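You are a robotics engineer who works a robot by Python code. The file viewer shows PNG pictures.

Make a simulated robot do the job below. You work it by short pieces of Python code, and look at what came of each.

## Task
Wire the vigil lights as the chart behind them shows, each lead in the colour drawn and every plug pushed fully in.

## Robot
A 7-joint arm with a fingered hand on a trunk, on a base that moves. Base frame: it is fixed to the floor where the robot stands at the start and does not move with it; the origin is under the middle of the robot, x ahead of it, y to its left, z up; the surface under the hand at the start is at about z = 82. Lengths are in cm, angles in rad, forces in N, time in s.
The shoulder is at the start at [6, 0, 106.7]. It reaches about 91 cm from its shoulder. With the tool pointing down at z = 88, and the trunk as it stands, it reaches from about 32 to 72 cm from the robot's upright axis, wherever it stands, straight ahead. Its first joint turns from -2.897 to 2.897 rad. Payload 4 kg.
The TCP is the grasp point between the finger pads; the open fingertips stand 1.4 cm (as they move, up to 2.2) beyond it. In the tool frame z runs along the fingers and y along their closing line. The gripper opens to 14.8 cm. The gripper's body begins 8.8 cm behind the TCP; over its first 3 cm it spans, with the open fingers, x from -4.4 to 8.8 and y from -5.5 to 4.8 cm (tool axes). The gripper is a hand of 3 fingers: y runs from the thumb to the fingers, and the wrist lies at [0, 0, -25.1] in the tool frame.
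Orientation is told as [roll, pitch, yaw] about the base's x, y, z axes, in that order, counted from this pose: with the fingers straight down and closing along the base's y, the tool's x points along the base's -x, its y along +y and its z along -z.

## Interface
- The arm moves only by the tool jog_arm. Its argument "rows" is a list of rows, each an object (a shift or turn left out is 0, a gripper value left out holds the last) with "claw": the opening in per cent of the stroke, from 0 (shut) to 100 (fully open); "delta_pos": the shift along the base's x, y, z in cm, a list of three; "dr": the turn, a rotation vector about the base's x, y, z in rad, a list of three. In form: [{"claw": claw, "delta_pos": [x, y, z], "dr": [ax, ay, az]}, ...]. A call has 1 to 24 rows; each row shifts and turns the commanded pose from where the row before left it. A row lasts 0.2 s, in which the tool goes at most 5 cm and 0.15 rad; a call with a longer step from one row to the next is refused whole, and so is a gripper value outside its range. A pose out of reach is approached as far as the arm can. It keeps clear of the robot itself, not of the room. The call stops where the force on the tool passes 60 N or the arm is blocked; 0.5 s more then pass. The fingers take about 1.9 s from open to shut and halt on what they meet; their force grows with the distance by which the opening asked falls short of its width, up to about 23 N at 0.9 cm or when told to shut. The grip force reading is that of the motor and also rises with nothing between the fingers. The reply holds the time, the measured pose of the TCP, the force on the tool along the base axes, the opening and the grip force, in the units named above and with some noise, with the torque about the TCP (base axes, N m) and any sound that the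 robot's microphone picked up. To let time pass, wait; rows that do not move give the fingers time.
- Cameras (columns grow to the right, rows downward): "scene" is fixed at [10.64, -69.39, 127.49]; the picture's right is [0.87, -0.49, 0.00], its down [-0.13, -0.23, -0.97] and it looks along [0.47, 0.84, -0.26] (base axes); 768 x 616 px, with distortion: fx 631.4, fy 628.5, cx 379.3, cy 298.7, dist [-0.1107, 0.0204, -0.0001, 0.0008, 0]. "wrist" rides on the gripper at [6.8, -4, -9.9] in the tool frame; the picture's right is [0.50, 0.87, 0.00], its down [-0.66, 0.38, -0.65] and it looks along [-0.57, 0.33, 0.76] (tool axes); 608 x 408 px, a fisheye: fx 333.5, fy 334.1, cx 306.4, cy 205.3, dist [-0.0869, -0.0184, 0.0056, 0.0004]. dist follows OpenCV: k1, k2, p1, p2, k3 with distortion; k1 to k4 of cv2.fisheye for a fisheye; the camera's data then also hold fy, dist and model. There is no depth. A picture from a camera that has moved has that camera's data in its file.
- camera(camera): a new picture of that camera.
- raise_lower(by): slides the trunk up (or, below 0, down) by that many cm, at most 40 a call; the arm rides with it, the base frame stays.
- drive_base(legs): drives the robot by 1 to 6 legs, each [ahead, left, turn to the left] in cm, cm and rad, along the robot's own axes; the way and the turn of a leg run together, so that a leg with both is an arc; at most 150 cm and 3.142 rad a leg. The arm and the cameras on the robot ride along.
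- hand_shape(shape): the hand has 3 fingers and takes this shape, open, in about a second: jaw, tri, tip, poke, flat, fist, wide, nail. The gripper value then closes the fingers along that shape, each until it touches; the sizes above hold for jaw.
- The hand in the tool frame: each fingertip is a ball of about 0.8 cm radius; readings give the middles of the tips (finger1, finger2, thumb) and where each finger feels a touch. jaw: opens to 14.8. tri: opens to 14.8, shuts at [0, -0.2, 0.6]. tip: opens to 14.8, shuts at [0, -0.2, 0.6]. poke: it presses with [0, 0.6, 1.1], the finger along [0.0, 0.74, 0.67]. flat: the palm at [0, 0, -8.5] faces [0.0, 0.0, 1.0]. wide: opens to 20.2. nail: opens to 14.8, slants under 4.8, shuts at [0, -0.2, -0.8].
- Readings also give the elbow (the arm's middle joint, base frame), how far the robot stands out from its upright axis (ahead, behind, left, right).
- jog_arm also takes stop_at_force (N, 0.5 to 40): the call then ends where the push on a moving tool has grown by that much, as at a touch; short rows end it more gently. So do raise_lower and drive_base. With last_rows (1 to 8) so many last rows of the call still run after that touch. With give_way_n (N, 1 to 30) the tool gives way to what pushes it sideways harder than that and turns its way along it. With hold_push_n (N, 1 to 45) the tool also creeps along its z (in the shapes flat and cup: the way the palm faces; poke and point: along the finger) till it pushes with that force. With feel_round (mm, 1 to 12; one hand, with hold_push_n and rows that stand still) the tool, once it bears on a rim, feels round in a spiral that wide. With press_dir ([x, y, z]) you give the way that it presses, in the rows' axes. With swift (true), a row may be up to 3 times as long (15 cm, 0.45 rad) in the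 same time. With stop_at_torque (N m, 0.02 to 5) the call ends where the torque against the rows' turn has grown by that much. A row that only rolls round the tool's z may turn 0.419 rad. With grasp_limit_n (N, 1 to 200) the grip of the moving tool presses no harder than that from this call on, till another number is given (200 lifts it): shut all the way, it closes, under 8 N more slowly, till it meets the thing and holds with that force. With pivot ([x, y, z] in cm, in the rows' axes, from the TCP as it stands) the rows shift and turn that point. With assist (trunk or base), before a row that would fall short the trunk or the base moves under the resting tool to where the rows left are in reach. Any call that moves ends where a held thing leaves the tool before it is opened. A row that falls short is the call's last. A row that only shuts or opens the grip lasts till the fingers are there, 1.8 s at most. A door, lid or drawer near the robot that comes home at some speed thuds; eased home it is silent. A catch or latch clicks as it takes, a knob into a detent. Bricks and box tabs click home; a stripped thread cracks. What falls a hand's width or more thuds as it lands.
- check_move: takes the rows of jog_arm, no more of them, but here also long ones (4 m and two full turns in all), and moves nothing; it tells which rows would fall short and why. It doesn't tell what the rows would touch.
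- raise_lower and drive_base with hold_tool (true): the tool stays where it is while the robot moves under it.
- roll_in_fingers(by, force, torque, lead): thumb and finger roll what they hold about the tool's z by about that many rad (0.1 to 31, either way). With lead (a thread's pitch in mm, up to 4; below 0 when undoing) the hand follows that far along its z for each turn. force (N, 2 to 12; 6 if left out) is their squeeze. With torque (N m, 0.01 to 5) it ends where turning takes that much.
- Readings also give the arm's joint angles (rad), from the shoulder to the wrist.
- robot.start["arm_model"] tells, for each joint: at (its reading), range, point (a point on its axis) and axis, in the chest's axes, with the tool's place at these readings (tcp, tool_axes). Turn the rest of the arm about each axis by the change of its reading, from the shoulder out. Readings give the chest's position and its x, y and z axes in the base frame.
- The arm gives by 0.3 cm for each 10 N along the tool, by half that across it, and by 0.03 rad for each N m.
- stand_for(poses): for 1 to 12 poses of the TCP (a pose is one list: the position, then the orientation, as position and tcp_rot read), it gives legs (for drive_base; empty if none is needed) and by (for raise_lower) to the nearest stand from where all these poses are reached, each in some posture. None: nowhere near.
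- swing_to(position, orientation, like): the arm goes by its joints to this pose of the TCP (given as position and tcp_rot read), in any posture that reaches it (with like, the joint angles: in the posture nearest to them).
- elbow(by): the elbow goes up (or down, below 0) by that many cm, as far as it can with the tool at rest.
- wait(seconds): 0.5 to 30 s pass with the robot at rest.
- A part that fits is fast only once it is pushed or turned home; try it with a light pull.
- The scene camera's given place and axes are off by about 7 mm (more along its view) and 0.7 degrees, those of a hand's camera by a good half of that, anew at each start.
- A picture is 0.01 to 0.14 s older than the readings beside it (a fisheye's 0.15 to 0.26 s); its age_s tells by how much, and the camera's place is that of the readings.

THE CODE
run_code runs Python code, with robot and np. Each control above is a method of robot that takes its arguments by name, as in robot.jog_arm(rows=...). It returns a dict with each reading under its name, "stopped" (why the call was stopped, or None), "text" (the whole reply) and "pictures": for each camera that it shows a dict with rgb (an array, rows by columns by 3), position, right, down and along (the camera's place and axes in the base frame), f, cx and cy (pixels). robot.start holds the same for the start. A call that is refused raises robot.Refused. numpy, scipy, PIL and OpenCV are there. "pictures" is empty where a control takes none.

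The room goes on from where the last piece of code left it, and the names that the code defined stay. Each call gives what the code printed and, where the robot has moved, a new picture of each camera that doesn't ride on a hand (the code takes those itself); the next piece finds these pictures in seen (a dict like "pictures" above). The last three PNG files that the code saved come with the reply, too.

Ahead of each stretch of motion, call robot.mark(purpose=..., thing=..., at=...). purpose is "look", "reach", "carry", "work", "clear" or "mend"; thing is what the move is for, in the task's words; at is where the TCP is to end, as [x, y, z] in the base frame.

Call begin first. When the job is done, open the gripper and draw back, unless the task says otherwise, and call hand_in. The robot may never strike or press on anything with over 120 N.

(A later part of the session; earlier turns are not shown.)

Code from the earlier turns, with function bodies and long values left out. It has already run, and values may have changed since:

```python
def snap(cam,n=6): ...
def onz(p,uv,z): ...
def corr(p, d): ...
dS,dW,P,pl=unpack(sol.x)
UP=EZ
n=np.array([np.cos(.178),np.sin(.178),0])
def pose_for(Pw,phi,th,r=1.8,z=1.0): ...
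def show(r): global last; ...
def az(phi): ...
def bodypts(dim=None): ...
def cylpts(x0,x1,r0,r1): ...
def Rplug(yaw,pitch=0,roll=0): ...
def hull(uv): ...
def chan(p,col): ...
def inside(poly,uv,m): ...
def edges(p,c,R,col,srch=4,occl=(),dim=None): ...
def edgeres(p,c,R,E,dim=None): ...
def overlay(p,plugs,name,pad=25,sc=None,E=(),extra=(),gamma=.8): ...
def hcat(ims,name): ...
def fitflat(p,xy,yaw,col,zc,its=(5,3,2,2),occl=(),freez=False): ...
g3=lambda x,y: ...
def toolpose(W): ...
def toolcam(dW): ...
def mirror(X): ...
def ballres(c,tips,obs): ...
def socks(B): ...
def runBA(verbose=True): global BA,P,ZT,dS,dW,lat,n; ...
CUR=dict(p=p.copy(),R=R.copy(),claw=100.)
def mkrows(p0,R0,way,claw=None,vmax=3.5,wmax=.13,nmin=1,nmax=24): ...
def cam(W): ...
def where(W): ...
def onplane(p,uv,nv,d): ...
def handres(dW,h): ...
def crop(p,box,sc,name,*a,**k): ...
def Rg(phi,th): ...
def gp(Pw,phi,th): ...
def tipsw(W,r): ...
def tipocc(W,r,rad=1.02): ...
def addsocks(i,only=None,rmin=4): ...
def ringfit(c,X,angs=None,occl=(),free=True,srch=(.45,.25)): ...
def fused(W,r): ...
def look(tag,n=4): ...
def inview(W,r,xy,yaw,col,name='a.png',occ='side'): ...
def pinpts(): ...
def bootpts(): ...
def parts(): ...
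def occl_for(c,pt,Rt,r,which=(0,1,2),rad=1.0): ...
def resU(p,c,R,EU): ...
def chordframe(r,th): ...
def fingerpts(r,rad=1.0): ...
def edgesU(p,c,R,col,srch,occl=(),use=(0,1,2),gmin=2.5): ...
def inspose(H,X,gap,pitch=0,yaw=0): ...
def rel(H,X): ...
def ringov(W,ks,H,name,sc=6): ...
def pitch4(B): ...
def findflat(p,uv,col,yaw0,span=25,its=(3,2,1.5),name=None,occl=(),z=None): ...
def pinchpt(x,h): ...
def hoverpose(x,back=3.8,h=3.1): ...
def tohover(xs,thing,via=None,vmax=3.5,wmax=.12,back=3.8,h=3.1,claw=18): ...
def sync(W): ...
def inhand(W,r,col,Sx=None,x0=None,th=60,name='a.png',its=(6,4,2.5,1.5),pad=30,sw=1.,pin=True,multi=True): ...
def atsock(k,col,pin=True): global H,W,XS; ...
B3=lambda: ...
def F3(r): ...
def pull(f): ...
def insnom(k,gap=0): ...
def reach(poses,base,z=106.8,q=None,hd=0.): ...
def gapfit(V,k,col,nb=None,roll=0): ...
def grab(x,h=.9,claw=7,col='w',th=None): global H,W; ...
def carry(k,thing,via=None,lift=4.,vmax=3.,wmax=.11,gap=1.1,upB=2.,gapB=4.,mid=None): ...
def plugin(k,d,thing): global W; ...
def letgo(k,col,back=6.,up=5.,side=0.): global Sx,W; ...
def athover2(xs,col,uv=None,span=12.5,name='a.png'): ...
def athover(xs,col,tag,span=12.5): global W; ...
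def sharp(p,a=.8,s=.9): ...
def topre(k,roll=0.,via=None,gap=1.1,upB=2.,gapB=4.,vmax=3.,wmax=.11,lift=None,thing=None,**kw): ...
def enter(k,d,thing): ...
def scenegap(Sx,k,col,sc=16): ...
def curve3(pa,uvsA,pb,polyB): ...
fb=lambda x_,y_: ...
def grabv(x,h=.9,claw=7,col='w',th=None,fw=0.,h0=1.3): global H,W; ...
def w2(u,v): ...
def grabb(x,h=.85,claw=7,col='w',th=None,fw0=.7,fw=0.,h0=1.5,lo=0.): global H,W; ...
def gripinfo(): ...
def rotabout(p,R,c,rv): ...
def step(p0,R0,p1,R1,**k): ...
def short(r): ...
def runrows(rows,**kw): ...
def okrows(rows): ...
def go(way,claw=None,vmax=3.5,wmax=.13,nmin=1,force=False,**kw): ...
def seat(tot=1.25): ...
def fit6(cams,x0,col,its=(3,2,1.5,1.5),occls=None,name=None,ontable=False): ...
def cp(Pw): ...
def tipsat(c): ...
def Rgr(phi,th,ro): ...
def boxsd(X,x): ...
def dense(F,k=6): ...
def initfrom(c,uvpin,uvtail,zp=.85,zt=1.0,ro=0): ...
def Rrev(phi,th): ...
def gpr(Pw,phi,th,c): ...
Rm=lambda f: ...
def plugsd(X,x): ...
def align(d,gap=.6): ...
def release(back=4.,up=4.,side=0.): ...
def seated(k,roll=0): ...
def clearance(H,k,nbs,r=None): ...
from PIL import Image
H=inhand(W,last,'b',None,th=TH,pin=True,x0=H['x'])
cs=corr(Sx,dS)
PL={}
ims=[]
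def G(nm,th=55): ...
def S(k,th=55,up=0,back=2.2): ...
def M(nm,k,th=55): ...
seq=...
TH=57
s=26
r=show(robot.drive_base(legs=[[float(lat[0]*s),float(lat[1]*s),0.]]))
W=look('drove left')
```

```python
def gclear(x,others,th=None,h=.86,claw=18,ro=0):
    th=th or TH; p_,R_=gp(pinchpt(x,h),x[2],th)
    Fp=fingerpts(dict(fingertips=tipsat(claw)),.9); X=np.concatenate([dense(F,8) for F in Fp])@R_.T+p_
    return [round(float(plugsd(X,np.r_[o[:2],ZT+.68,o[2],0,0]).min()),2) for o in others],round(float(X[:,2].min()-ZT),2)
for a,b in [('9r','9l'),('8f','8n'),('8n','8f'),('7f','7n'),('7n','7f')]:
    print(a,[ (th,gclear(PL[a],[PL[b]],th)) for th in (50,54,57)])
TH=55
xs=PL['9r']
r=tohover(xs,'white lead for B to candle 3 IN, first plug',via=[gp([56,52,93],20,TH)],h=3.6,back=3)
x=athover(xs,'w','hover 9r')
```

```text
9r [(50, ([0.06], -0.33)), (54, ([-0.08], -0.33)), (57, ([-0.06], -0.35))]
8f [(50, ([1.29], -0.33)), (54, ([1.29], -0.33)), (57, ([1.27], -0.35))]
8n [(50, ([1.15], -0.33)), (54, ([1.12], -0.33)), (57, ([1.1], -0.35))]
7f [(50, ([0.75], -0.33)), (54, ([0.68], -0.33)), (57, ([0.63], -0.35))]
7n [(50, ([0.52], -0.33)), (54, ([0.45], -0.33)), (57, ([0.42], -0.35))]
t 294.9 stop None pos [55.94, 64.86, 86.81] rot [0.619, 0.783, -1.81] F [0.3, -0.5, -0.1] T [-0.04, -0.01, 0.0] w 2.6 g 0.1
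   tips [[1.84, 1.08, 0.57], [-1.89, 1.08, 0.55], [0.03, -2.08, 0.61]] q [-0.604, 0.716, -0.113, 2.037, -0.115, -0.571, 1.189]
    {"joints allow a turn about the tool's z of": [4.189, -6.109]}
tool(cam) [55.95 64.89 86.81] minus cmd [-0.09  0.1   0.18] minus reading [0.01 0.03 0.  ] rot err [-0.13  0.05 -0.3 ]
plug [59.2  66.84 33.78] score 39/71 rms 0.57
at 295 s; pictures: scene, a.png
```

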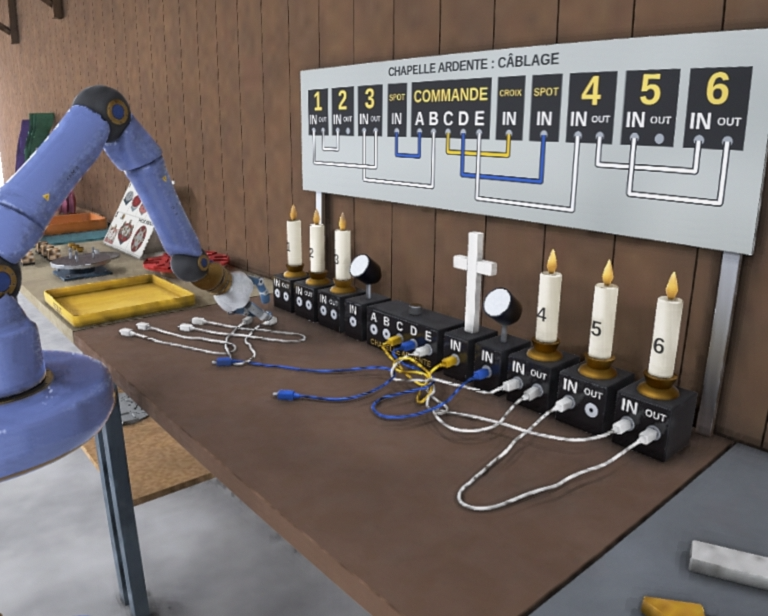

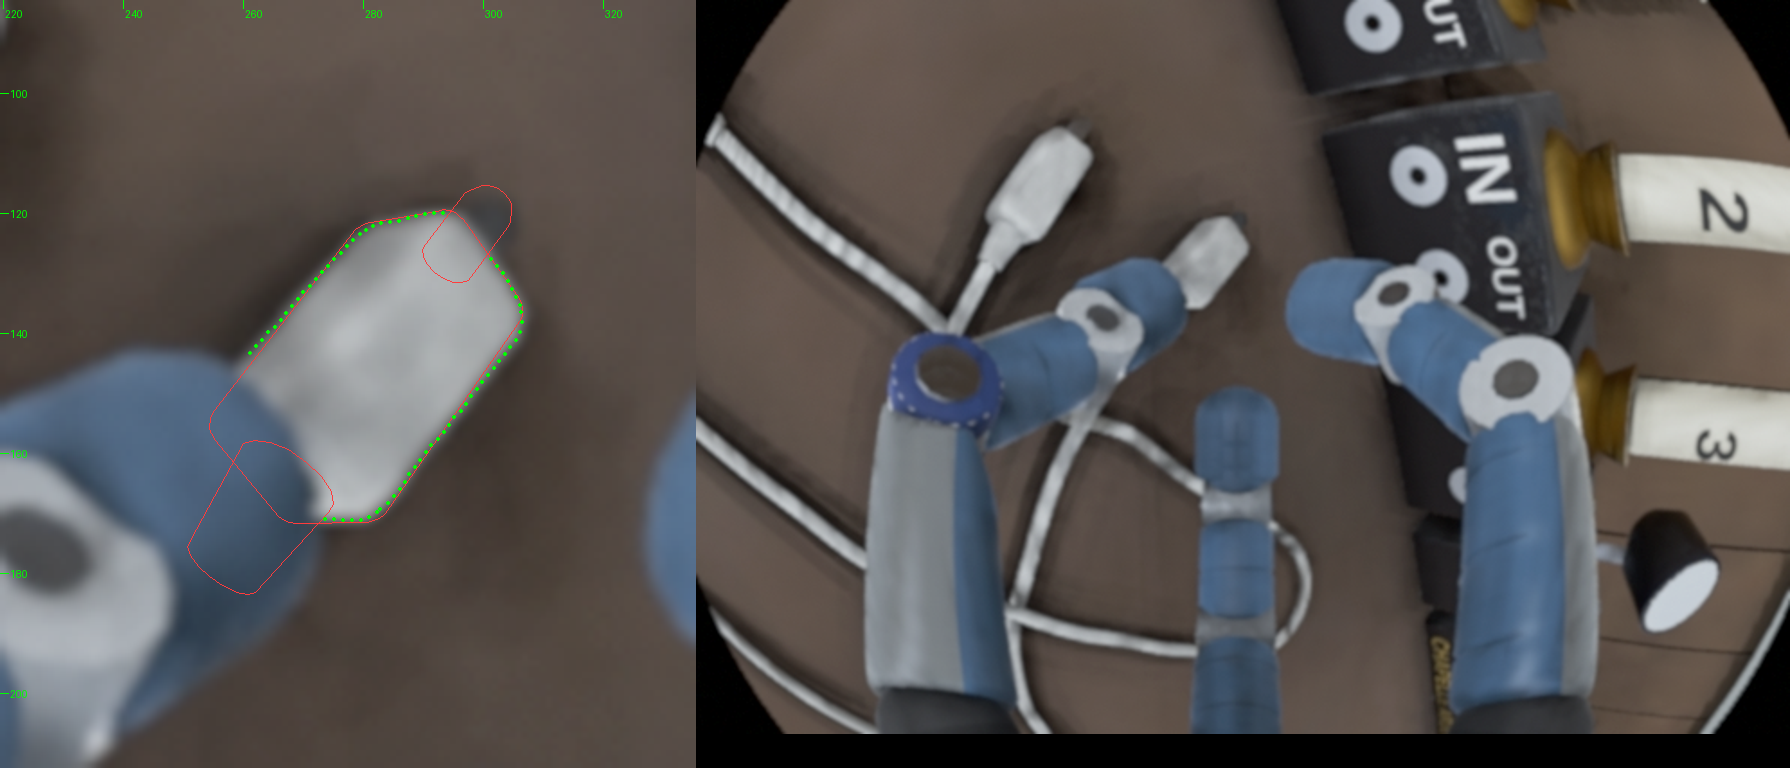

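```python
c=cam(W)
x9l,im=findflat(c,(191,101),'w',46,span=12.5,its=(5,3,2,1.5)); PL['9l']=x9l; PL['9r']=x
print(gclear(x,[x9l]),gclear(x,[x9l],claw=16))
a=az(x[2]); l=az(x[2]+90)
for uv in [(142,184),(216,234),(235,238),(275,268),(177,340),(275,362),(340,325)]:
    X=onz(c,uv,ZT+.25)[0]; print(uv,X[:2],'along %.1f lat %.1f'%((X-np.r_[x[:2],0])@a,(X-np.r_[x[:2],0])@l))
crop(sharp(W),(110,150,350,408),5,'b.png',20,gamma=.8); im.save('a.png')
```

```text
plug [54.33 69.81 45.57] score 70/128 rms 0.59
([0.06], -0.34) ([0.09], -0.28)
(142, 184) [51.5  66.85] along -6.4 lat 4.3
(216, 234) [54.5  63.54] along -5.7 lat -0.1
(235, 238) [55.49 62.97] along -5.2 lat -1.2
(275, 268) [57.5  60.39] along -5.0 lat -4.4
(177, 340) [50.65 59.38] along -11.3 lat -1.5
(275, 362) [55.78 54.42] along -9.7 lat -8.4
(340, 325) [62.   53.44] along -5.1 lat -12.7
at 295 s; pictures: b.png, a.png
```

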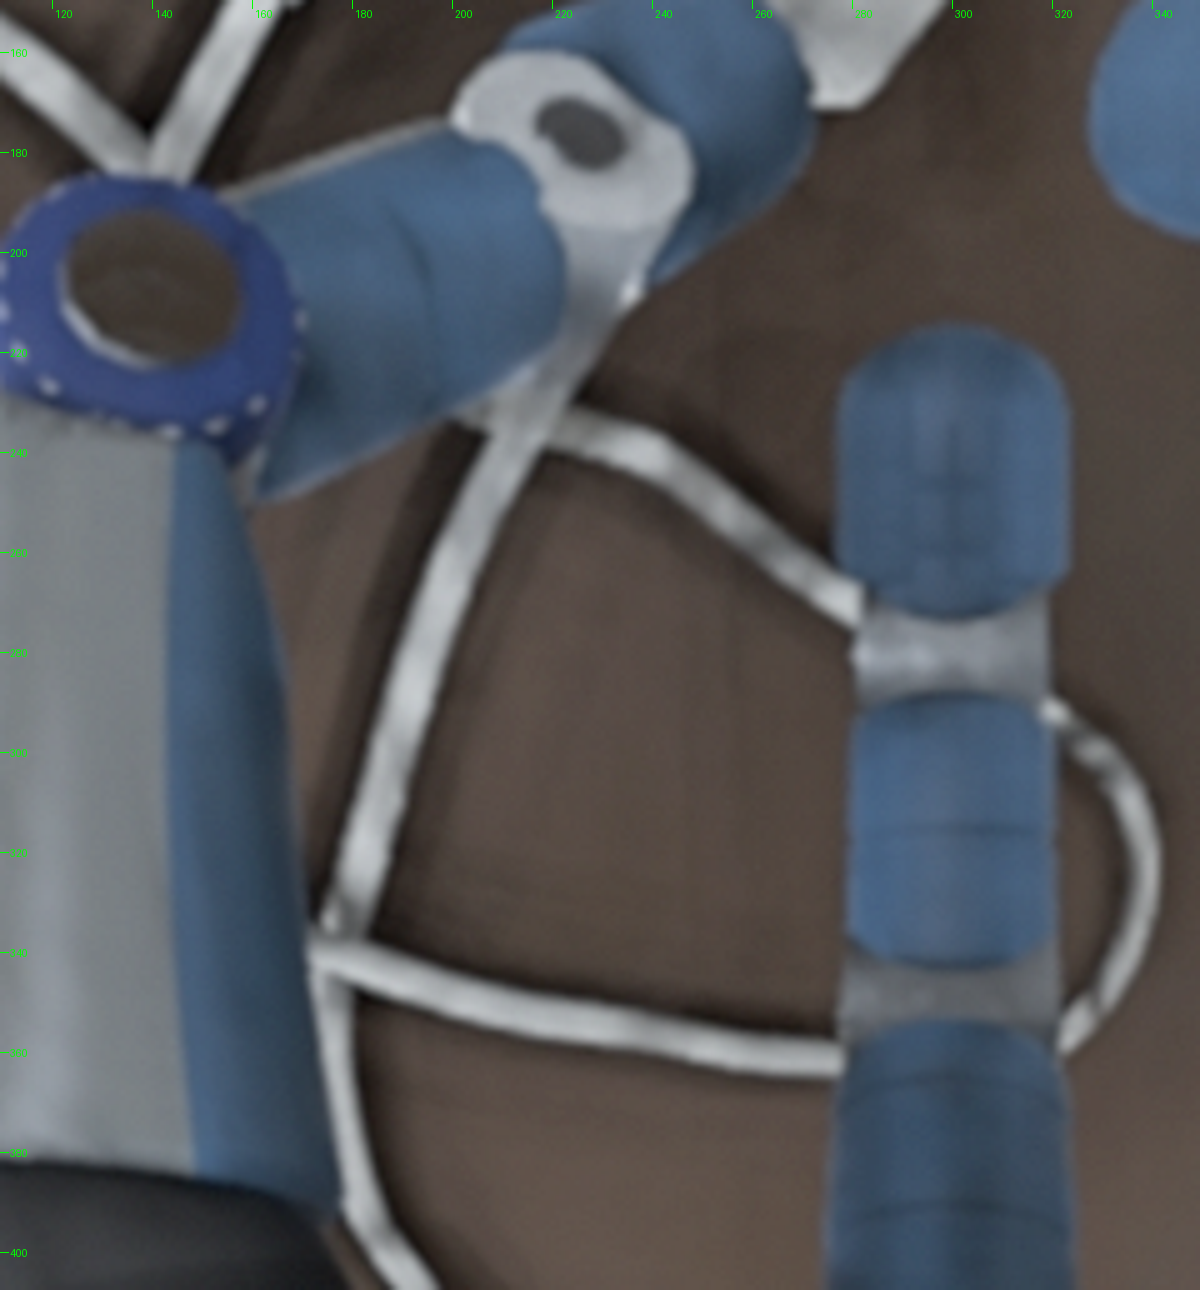

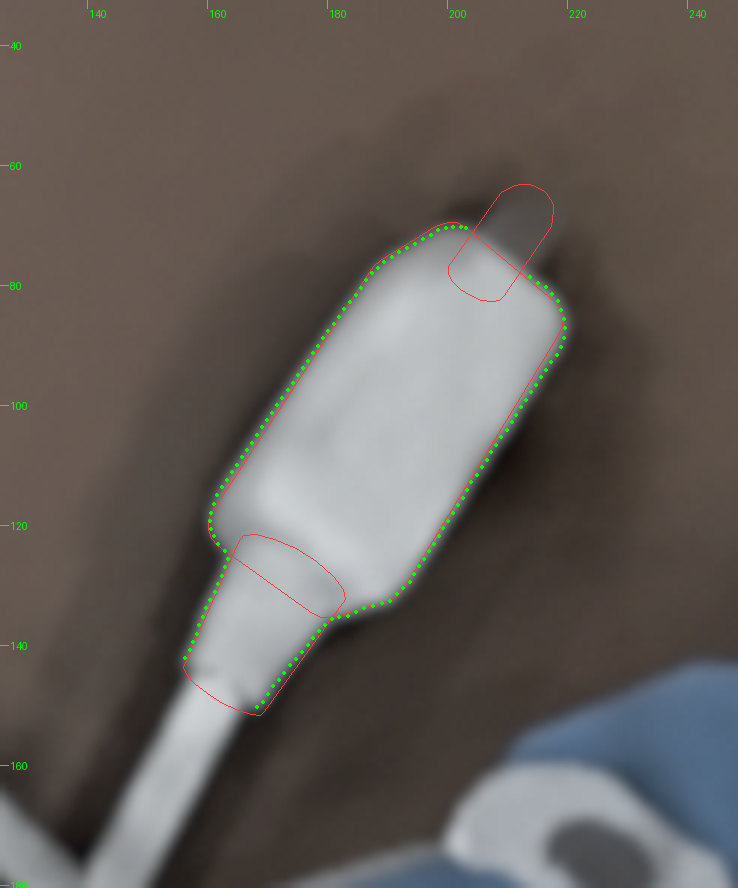

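```python
r=grabv(x,h=.87,claw=4.4,col='w',fw=0.); gripinfo()
H=inhand(W,last,'w',None,th=TH,pin=True,x0=H['x'])
Image.fromarray((255*(W['rgb']/255.)**.8).astype(np.uint8)).resize((1216,816),Image.BICUBIC).save('c.png')
```

```text
t 298.1 stop None pos [58.83, 66.39, 83.91] rot [0.623, 0.789, -1.759] F [0.0, -0.6, 1.2] T [-0.02, -0.01, 0.04] w 1.65 g 11.2
   tips [[0.5, 0.31, 0.01], [-1.02, 0.84, 0.43], [0.05, -1.38, 0.44]] q [-0.553, 0.84, -0.087, 1.892, -0.218, -0.565, 1.23]
    {'mean force': [0.07, -0.03, 0.0], 'touch': [[-0.08, 0.51, 0.87], [-0.74, 0.25, 0.41], [-0.18, -0.91, 0.51]], "joints allow a turn about the tool's z of": [4.189, -6.109]}
tool(cam) [58.81 66.36 83.87] minus cmd [ 0.09 -0.16 -0.04] minus reading [-0.02 -0.03 -0.04] rot err [ 0.11 -0.25  0.09]
inhand [ 0.69 -0.05 -0.32 -0.43 -0.46 -0.76] sd [0.05 0.06 0.09 1.5  2.55 3.02] n [[32, 29]] score 51 rms 0.26
[59.44 66.73  0.86] [35.66  0.31 -4.44]
plug [59.44 66.73  0.86] [35.66  0.31 -4.44]
   f1 tip in plug [-0.4  -0.07  1.49] touch [ 0.07 -0.49  0.64]
   f2 tip in plug [-0.68 -1.2   0.3 ] touch [-0.71 -0.54  0.32]
   th tip in plug [-0.7   1.27  0.33] touch [-0.64  0.75  0.28]
inhand [ 0.69 -0.04 -0.31 -1.49 -1.9  -1.14] sd [0.05 0.04 0.08 1.93 3.5  2.6 ] n [[32, 29, 2]] score 53 rms 0.26
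at 298 s; pictures: scene, a.png, c.png
```

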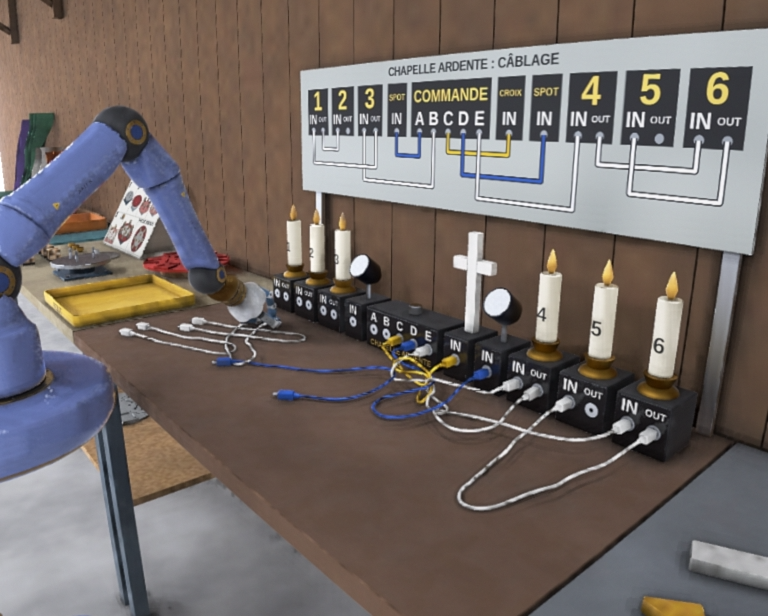

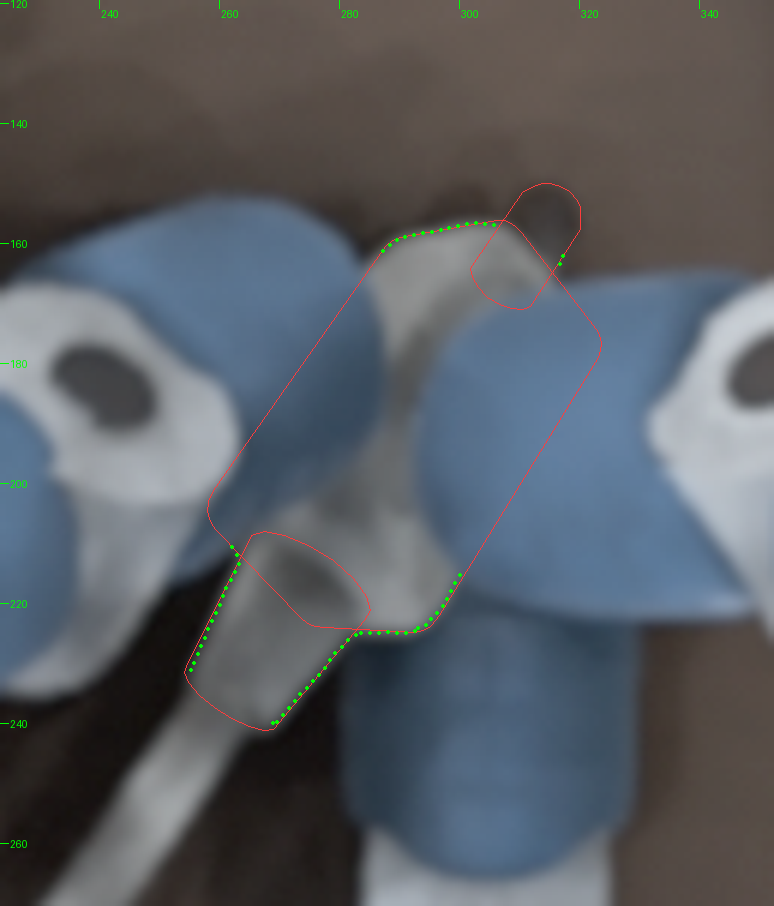

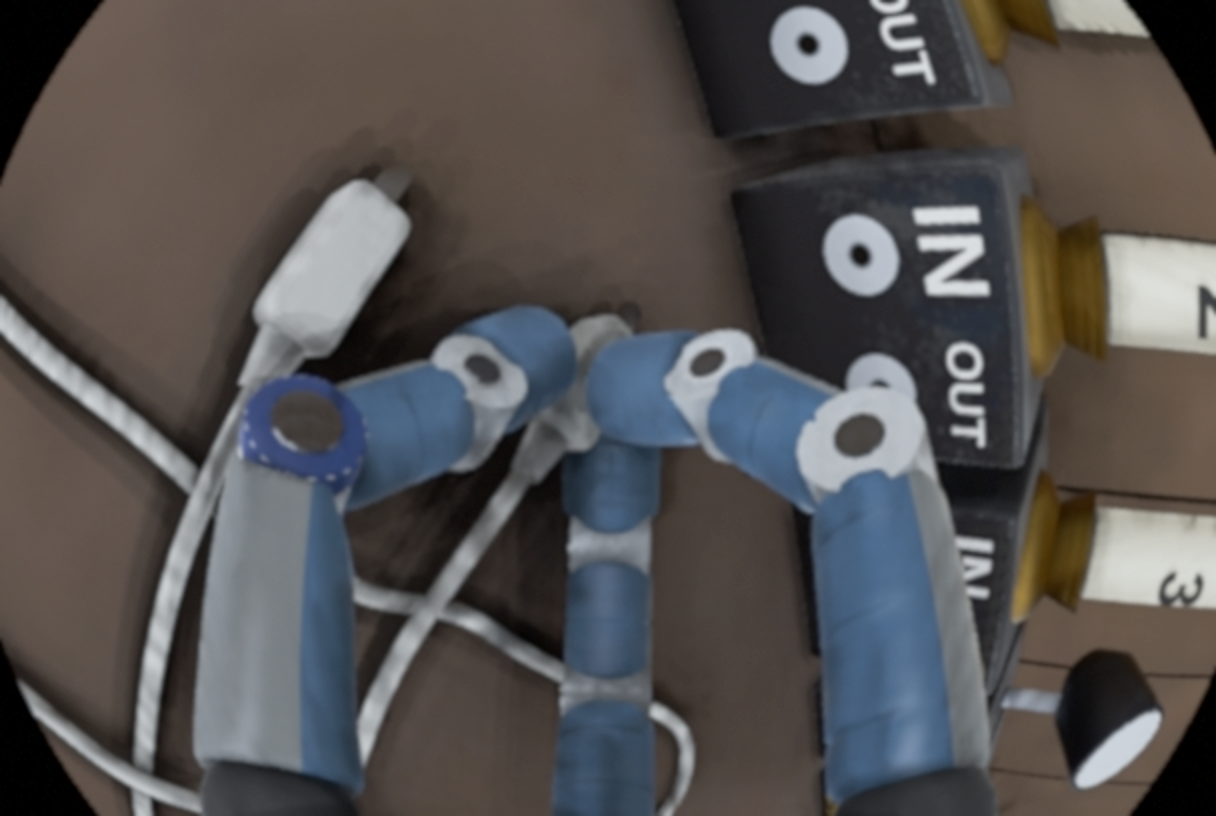

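```python
print(clearance(dict(H,roll=-16),'B',['C']),clearance(dict(H,roll=-10),'B',['C']))
r=topre('B',roll=-10,lift=2.6,thing='white lead, plug to control box B',via=[gp([61.5,53,87],14,TH)],upB=1.6,gapB=4.2,vmax=2.6)
d=atsock('B','w'); gripinfo()
Sx=snap('scene',8); crop(sharp(Sx),(100,270,460,430),5,'b.png',20)
```

```text
[[np.float64(0.4), 'face 0.64'], [np.float64(0.16), 'face -0.40']] [[np.float64(0.24), 'face 0.64'], [np.float64(0.05), 'face -0.40']]
t 301.9 stop None pos [68.96, 36.4, 86.68] rot [0.81, 0.681, -2.043] F [-0.2, -0.3, -0.6] T [-0.04, -0.01, 0.01] w 1.78 g 12.2
   tips [[0.34, 0.14, -0.17], [-1.12, 0.68, 0.42], [0.05, -1.38, 0.44]] q [-0.234, 0.831, -0.286, 1.861, -0.257, -0.562, 1.223]
    {'touch': [[-0.18, 0.28, 0.68], [-0.96, 0.28, 0.39], [-0.36, -1.04, 0.45]], "joints allow a turn about the tool's z of": [4.363, -5.934]}
tool(cam) [68.92 36.4  86.65] minus cmd [ 0.11 -0.1  -0.17] minus reading [-0.04 -0.   -0.03] rot err [0.02 0.01 0.17]
inhand [ 0.7  -0.04 -0.33 -1.12 -3.09 -1.51] sd [0.05 0.05 0.07 1.12 1.54 2.97] n [[25, 28, 15]] score 51 rms 0.31
ring off [0.17 0.1 ] R 1.125 rms 0.011
tip rel (in,left,up) [-1.05 -0.35 -0.4 ] yaw err -2.0 pitch -0.8 roll -12.0
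plug [69.67 36.33  3.61] [  8.73   0.79 -12.02]
   f1 tip in plug [-0.7  -0.01  1.46] touch [-0.17 -0.35  0.68]
   f2 tip in plug [-0.69 -1.17  0.26] touch [-0.76 -0.74  0.24]
   th tip in plug [-0.74  1.2   0.32] touch [-0.82  0.71  0.14]
at 302 s; pictures: scene, a.png, b.png
```

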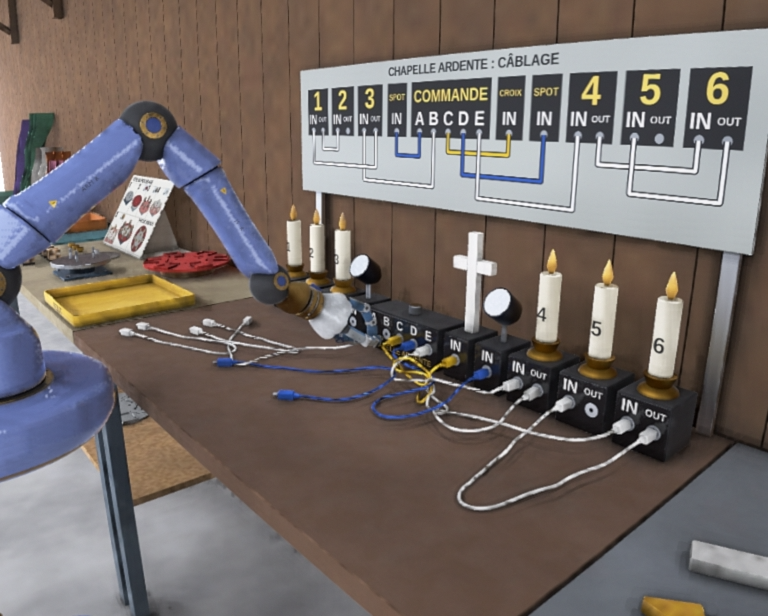

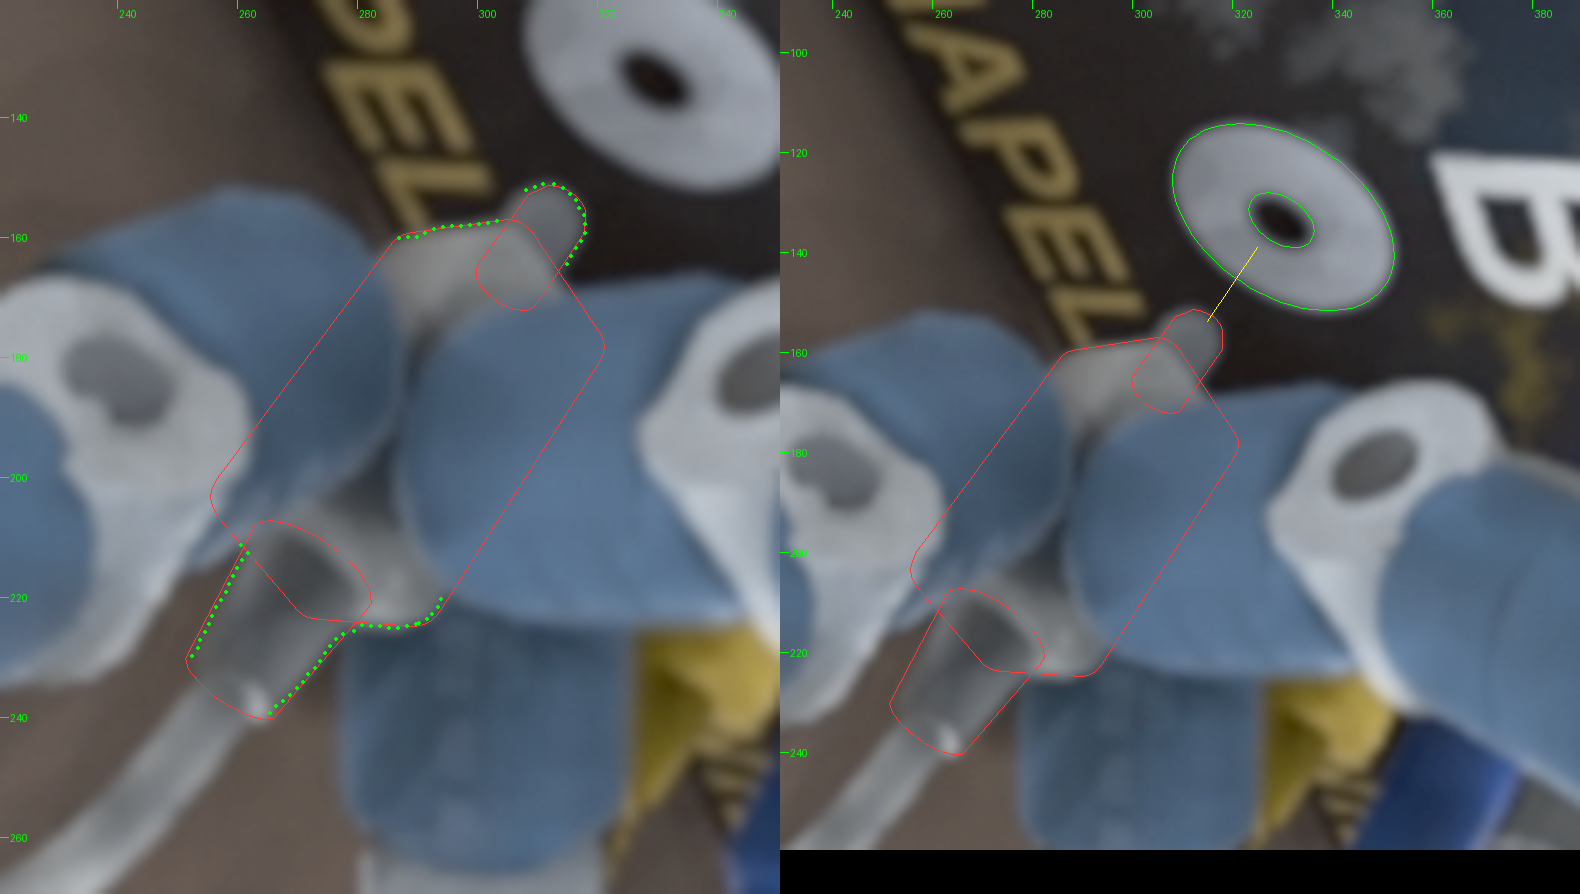

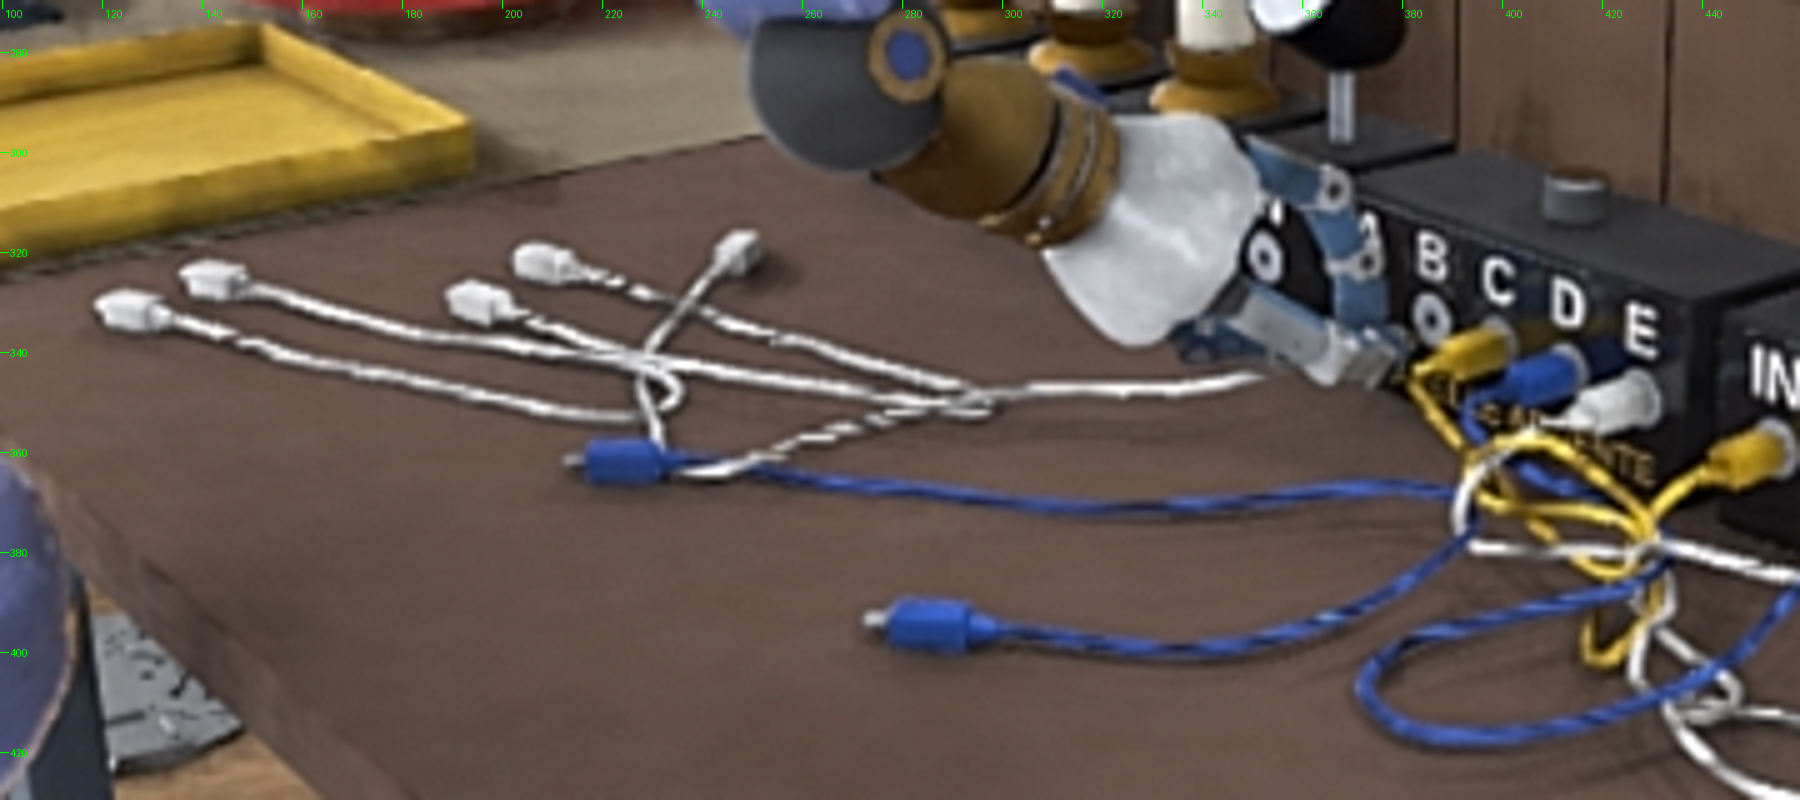

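```python
ok=plugin('B',d+np.array([0,.03,.03]),'white lead, plug into control box B')
```

```text
t 304.2 stop None pos [70.14, 36.86, 87.2] rot [0.809, 0.68, -2.046] F [-0.9, 0.1, 0.1] T [0.01, 0.03, 0.01] w 1.69 g 11.7
   tips [[0.41, 0.18, 0.02], [-1.12, 0.68, 0.42], [0.05, -1.38, 0.44]] q [-0.25, 0.84, -0.297, 1.817, -0.267, -0.525, 1.25]
    {'mean force': [-1.92, 0.19, -0.03], 'touch': [[-0.14, 0.11, 0.55], [-0.81, 0.32, 0.4], [-0.25, -0.98, 0.52]], "joints allow a turn about the tool's z of": [4.363, -6.109]}
F [-1.85  0.54 -0.03] travel [1.24 0.23 0.52]
t 306.6 stop None pos [70.93, 37.11, 87.16] rot [0.807, 0.677, -2.046] F [-8.3, -0.4, 0.6] T [0.0, 0.07, -0.02] w 1.82 g 11.6
   tips [[0.27, 0.22, -0.11], [-1.17, 0.6, 0.37], [0.01, -1.47, 0.42]] q [-0.243, 0.855, -0.288, 1.773, -0.271, -0.494, 1.255]
    {'mean force': [-7.96, -1.51, 0.66], 'touch': [[0.04, -0.44, 0.69], [-0.99, 0.18, 0.39], [-0.32, -0.92, 0.42]], "joints allow a turn about the tool's z of": [4.538, -6.109], 'heard': 'snap'}
F [-8.1  -0.01  0.66] heard snap
t 307.6 stop None pos [70.71, 37.12, 87.09] rot [0.812, 0.682, -2.043] F [0.2, -0.4, 0.3] T [0.01, -0.06, 0.0] w 1.72 g 12.3
   tips [[0.27, 0.22, -0.11], [-1.25, 0.66, 0.46], [0.08, -1.41, 0.5]] q [-0.244, 0.852, -0.29, 1.785, -0.267, -0.508, 1.25]
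    {'mean force': [0.9, 0.23, 0.07], 'touch': [[0.09, -0.3, 0.76], [-0.97, 0.26, 0.47], [-0.31, -0.96, 0.39]], "joints allow a turn about the tool's z of": [4.363, -6.109]}
pull F [0.93 0.06 0.07]
OK [-2.2   0.48  1.23]
at 308 s; pictures: scene, b.png
```

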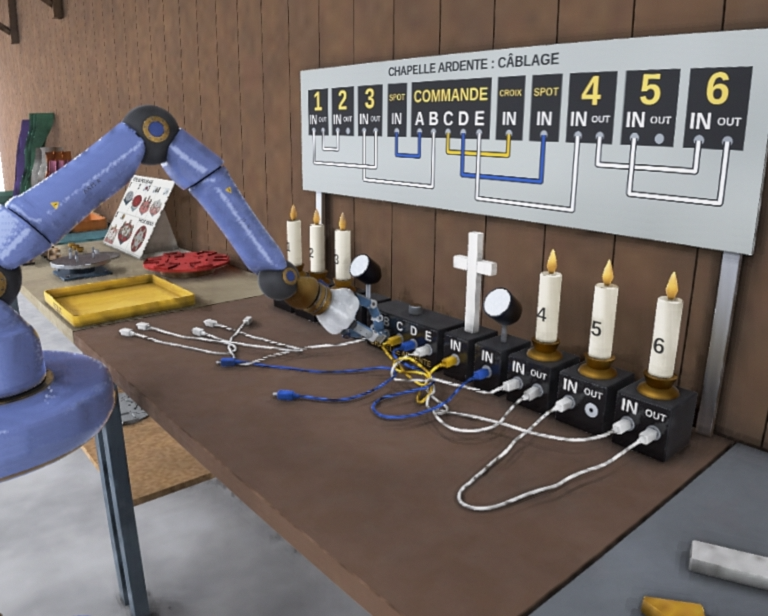

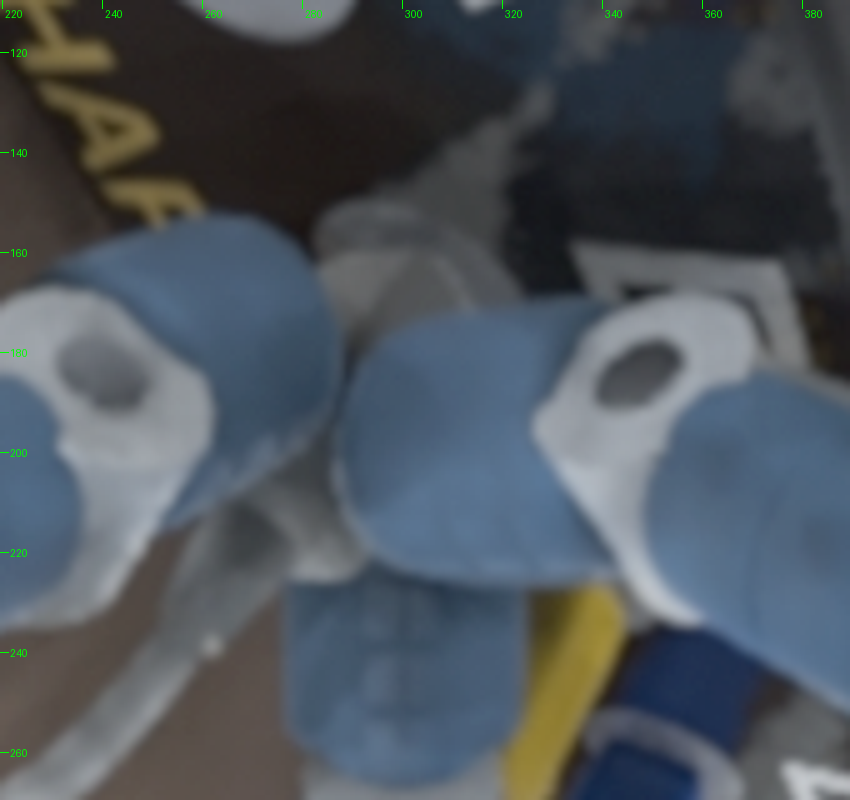

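```python
p0=np.array(last['position'])
r=runrows([dict(delta_pos=(-n*.1).tolist()),dict(),dict()]); f=F3(r); print(f,(np.array(r['position'])-p0)@B3())
if f[0]>1.5:
    letgo('B','w',back=8,up=6,side=2)
    cs=corr(Sx,dS); crop(sharp(Sx),(100,270,460,430),5,'b.png',20)
```

```text
t 308.3 stop None pos [70.67, 37.1, 87.06] rot [0.812, 0.682, -2.043] F [3.0, 0.9, 0.3] T [0.01, -0.05, 0.0] w 1.74 g 12.4
   tips [[0.27, 0.22, -0.11], [-1.22, 0.7, 0.51], [0.08, -1.41, 0.5]] q [-0.244, 0.852, -0.29, 1.787, -0.265, -0.511, 1.248]
    {'mean force': [2.59, 0.64, 0.51], 'touch': [[0.1, -0.19, 0.75], [-0.91, 0.32, 0.5], [-0.32, -1.0, 0.45]], "joints allow a turn about the tool's z of": [4.363, -6.109]}
[2.66 0.15 0.51] [-0.04 -0.01 -0.03]
t 310.5 stop None pos [62.31, 37.5, 93.1] rot [0.812, 0.682, -2.043] F [-0.4, -0.1, 0.0] T [0.03, -0.02, 0.01] w 2.65 g 0.1
   tips [[1.83, 1.04, 0.62], [-1.76, 0.93, 0.46], [0.02, -2.14, 0.58]] q [-0.342, 0.565, -0.354, 2.131, -0.234, -0.555, 1.183]
    {"joints allow a turn about the tool's z of": [4.363, -6.109]}
tool(cam) [62.36 37.46 93.09] minus cmd [-0.04 -0.19 -0.11] minus reading [ 0.05 -0.04 -0.01] rot err [ 0.02 -0.04  0.16]
after B B gap 0.14 yaw -1.8 pitch 0.3 roll 6.1 ring off [-0.03  0.  ] 33
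at 311 s; pictures: scene, a.png, b.png
```

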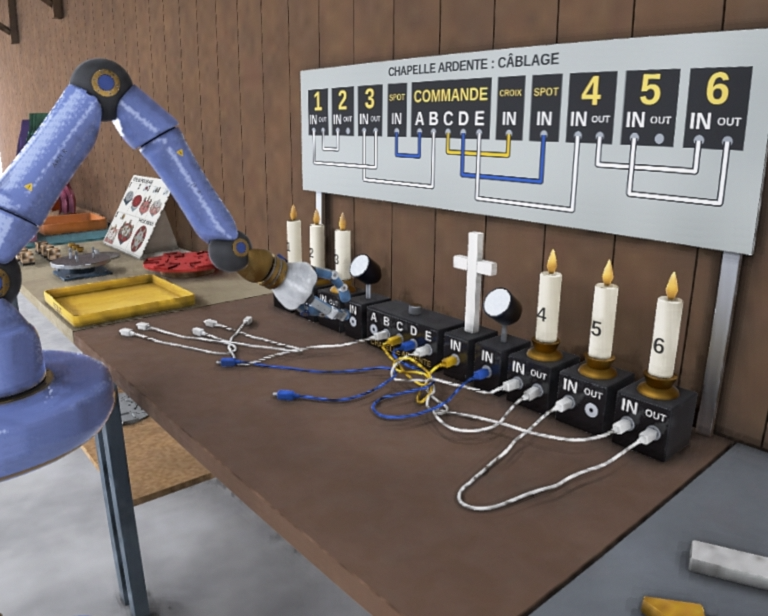

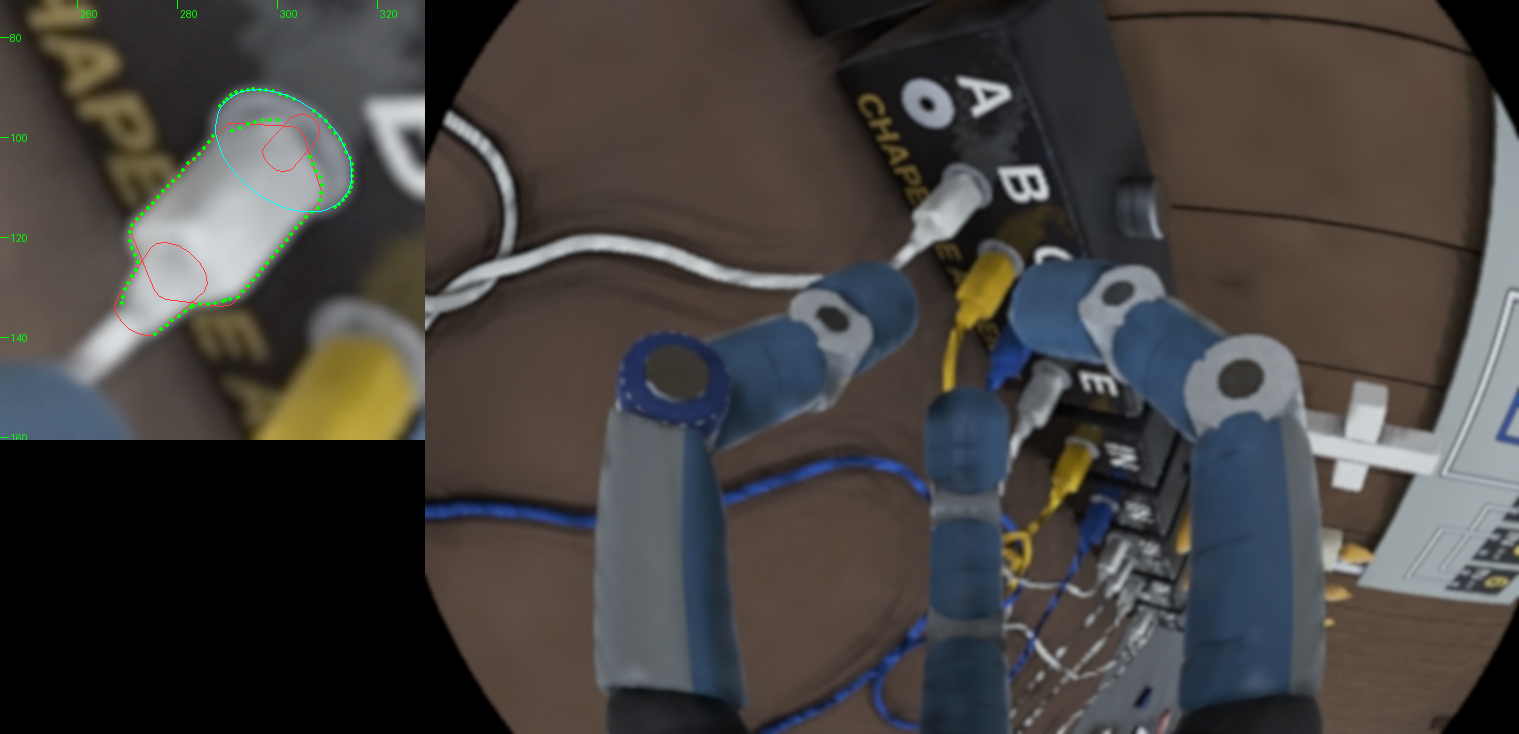

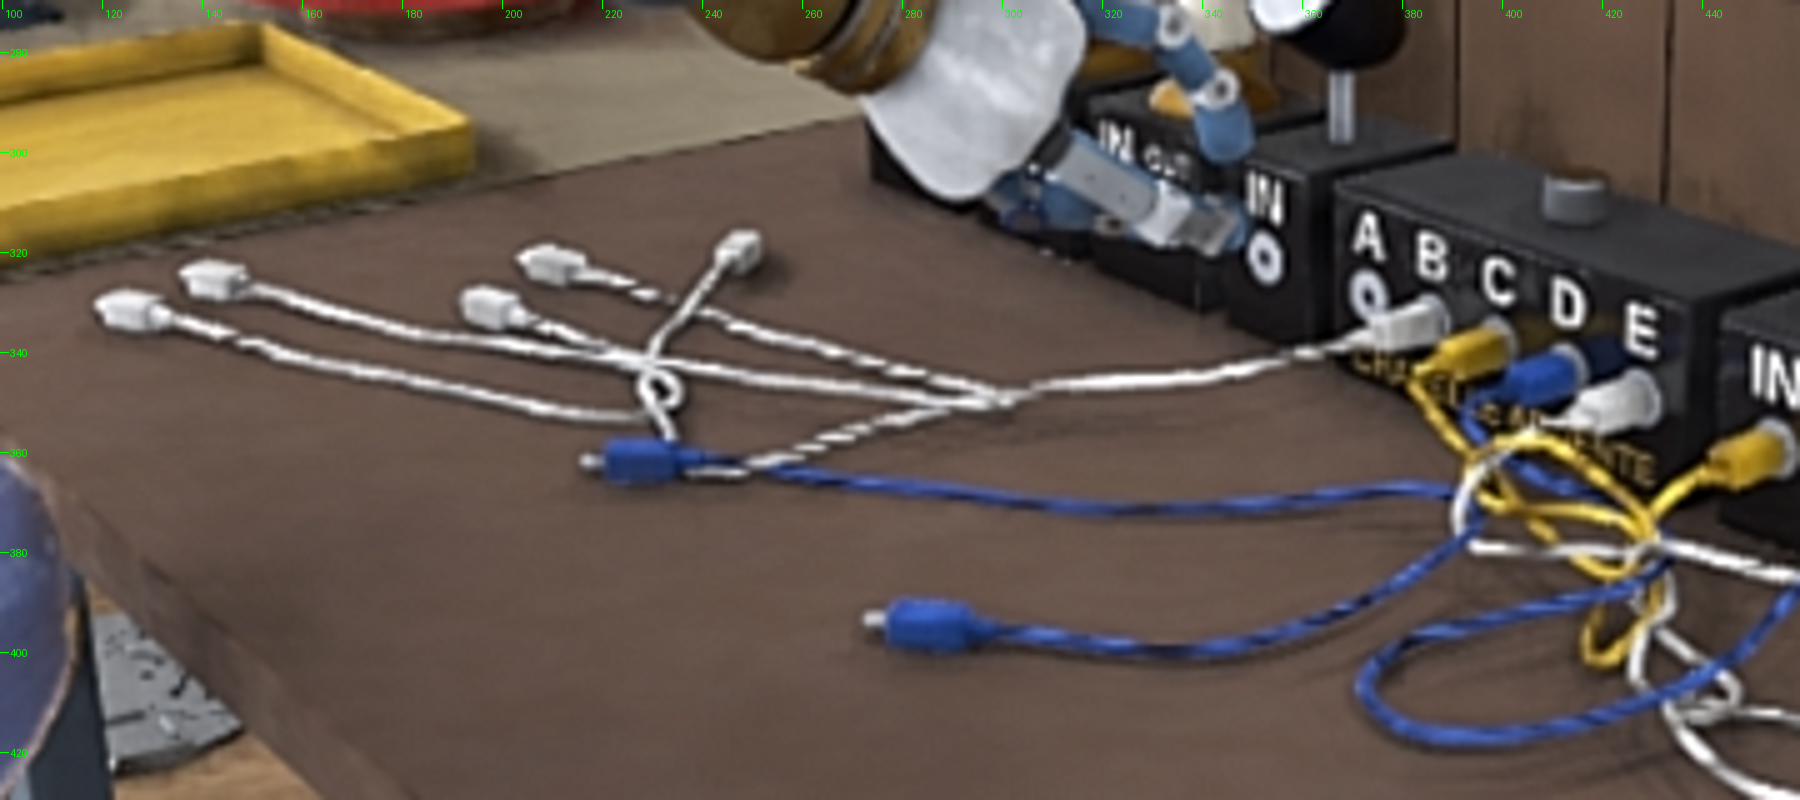

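```python
xs,im=findflat(cs,(247.5,319.5),'w',46,span=12.5,its=(2,1.5,1))
xs=xs+np.array([.12,.16,0]); TH=57
r=tohover(xs,'white lead from B, free plug',via=[gp([54,54,92],28,TH)],h=3.6,back=3)
x=athover(xs,'w','hover 9l')
```

```text
plug [54.22 69.46 51.9 ] score 29/32 rms 0.20
t 313.3 stop None pos [52.12, 66.95, 86.61] rot [0.653, 0.813, -1.42] F [0.8, -0.4, -0.5] T [0.0, -0.04, 0.0] w 2.57 g 0.2
   tips [[1.83, 1.04, 0.62], [-1.87, 1.13, 0.56], [0.02, -2.14, 0.58]] q [-0.419, 0.721, -0.014, 2.066, -0.686, -0.702, 1.325]
    {"joints allow a turn about the tool's z of": [4.538, -5.934]}
tool(cam) [52.13 66.91 86.6 ] minus cmd [ 0.02  0.14 -0.03] minus reading [ 0.01 -0.04 -0.01] rot err [-0.03  0.06  0.36]
plug [54.28 69.72 55.87] score 56/68 rms 0.31
at 313 s; pictures: scene, a.png
```

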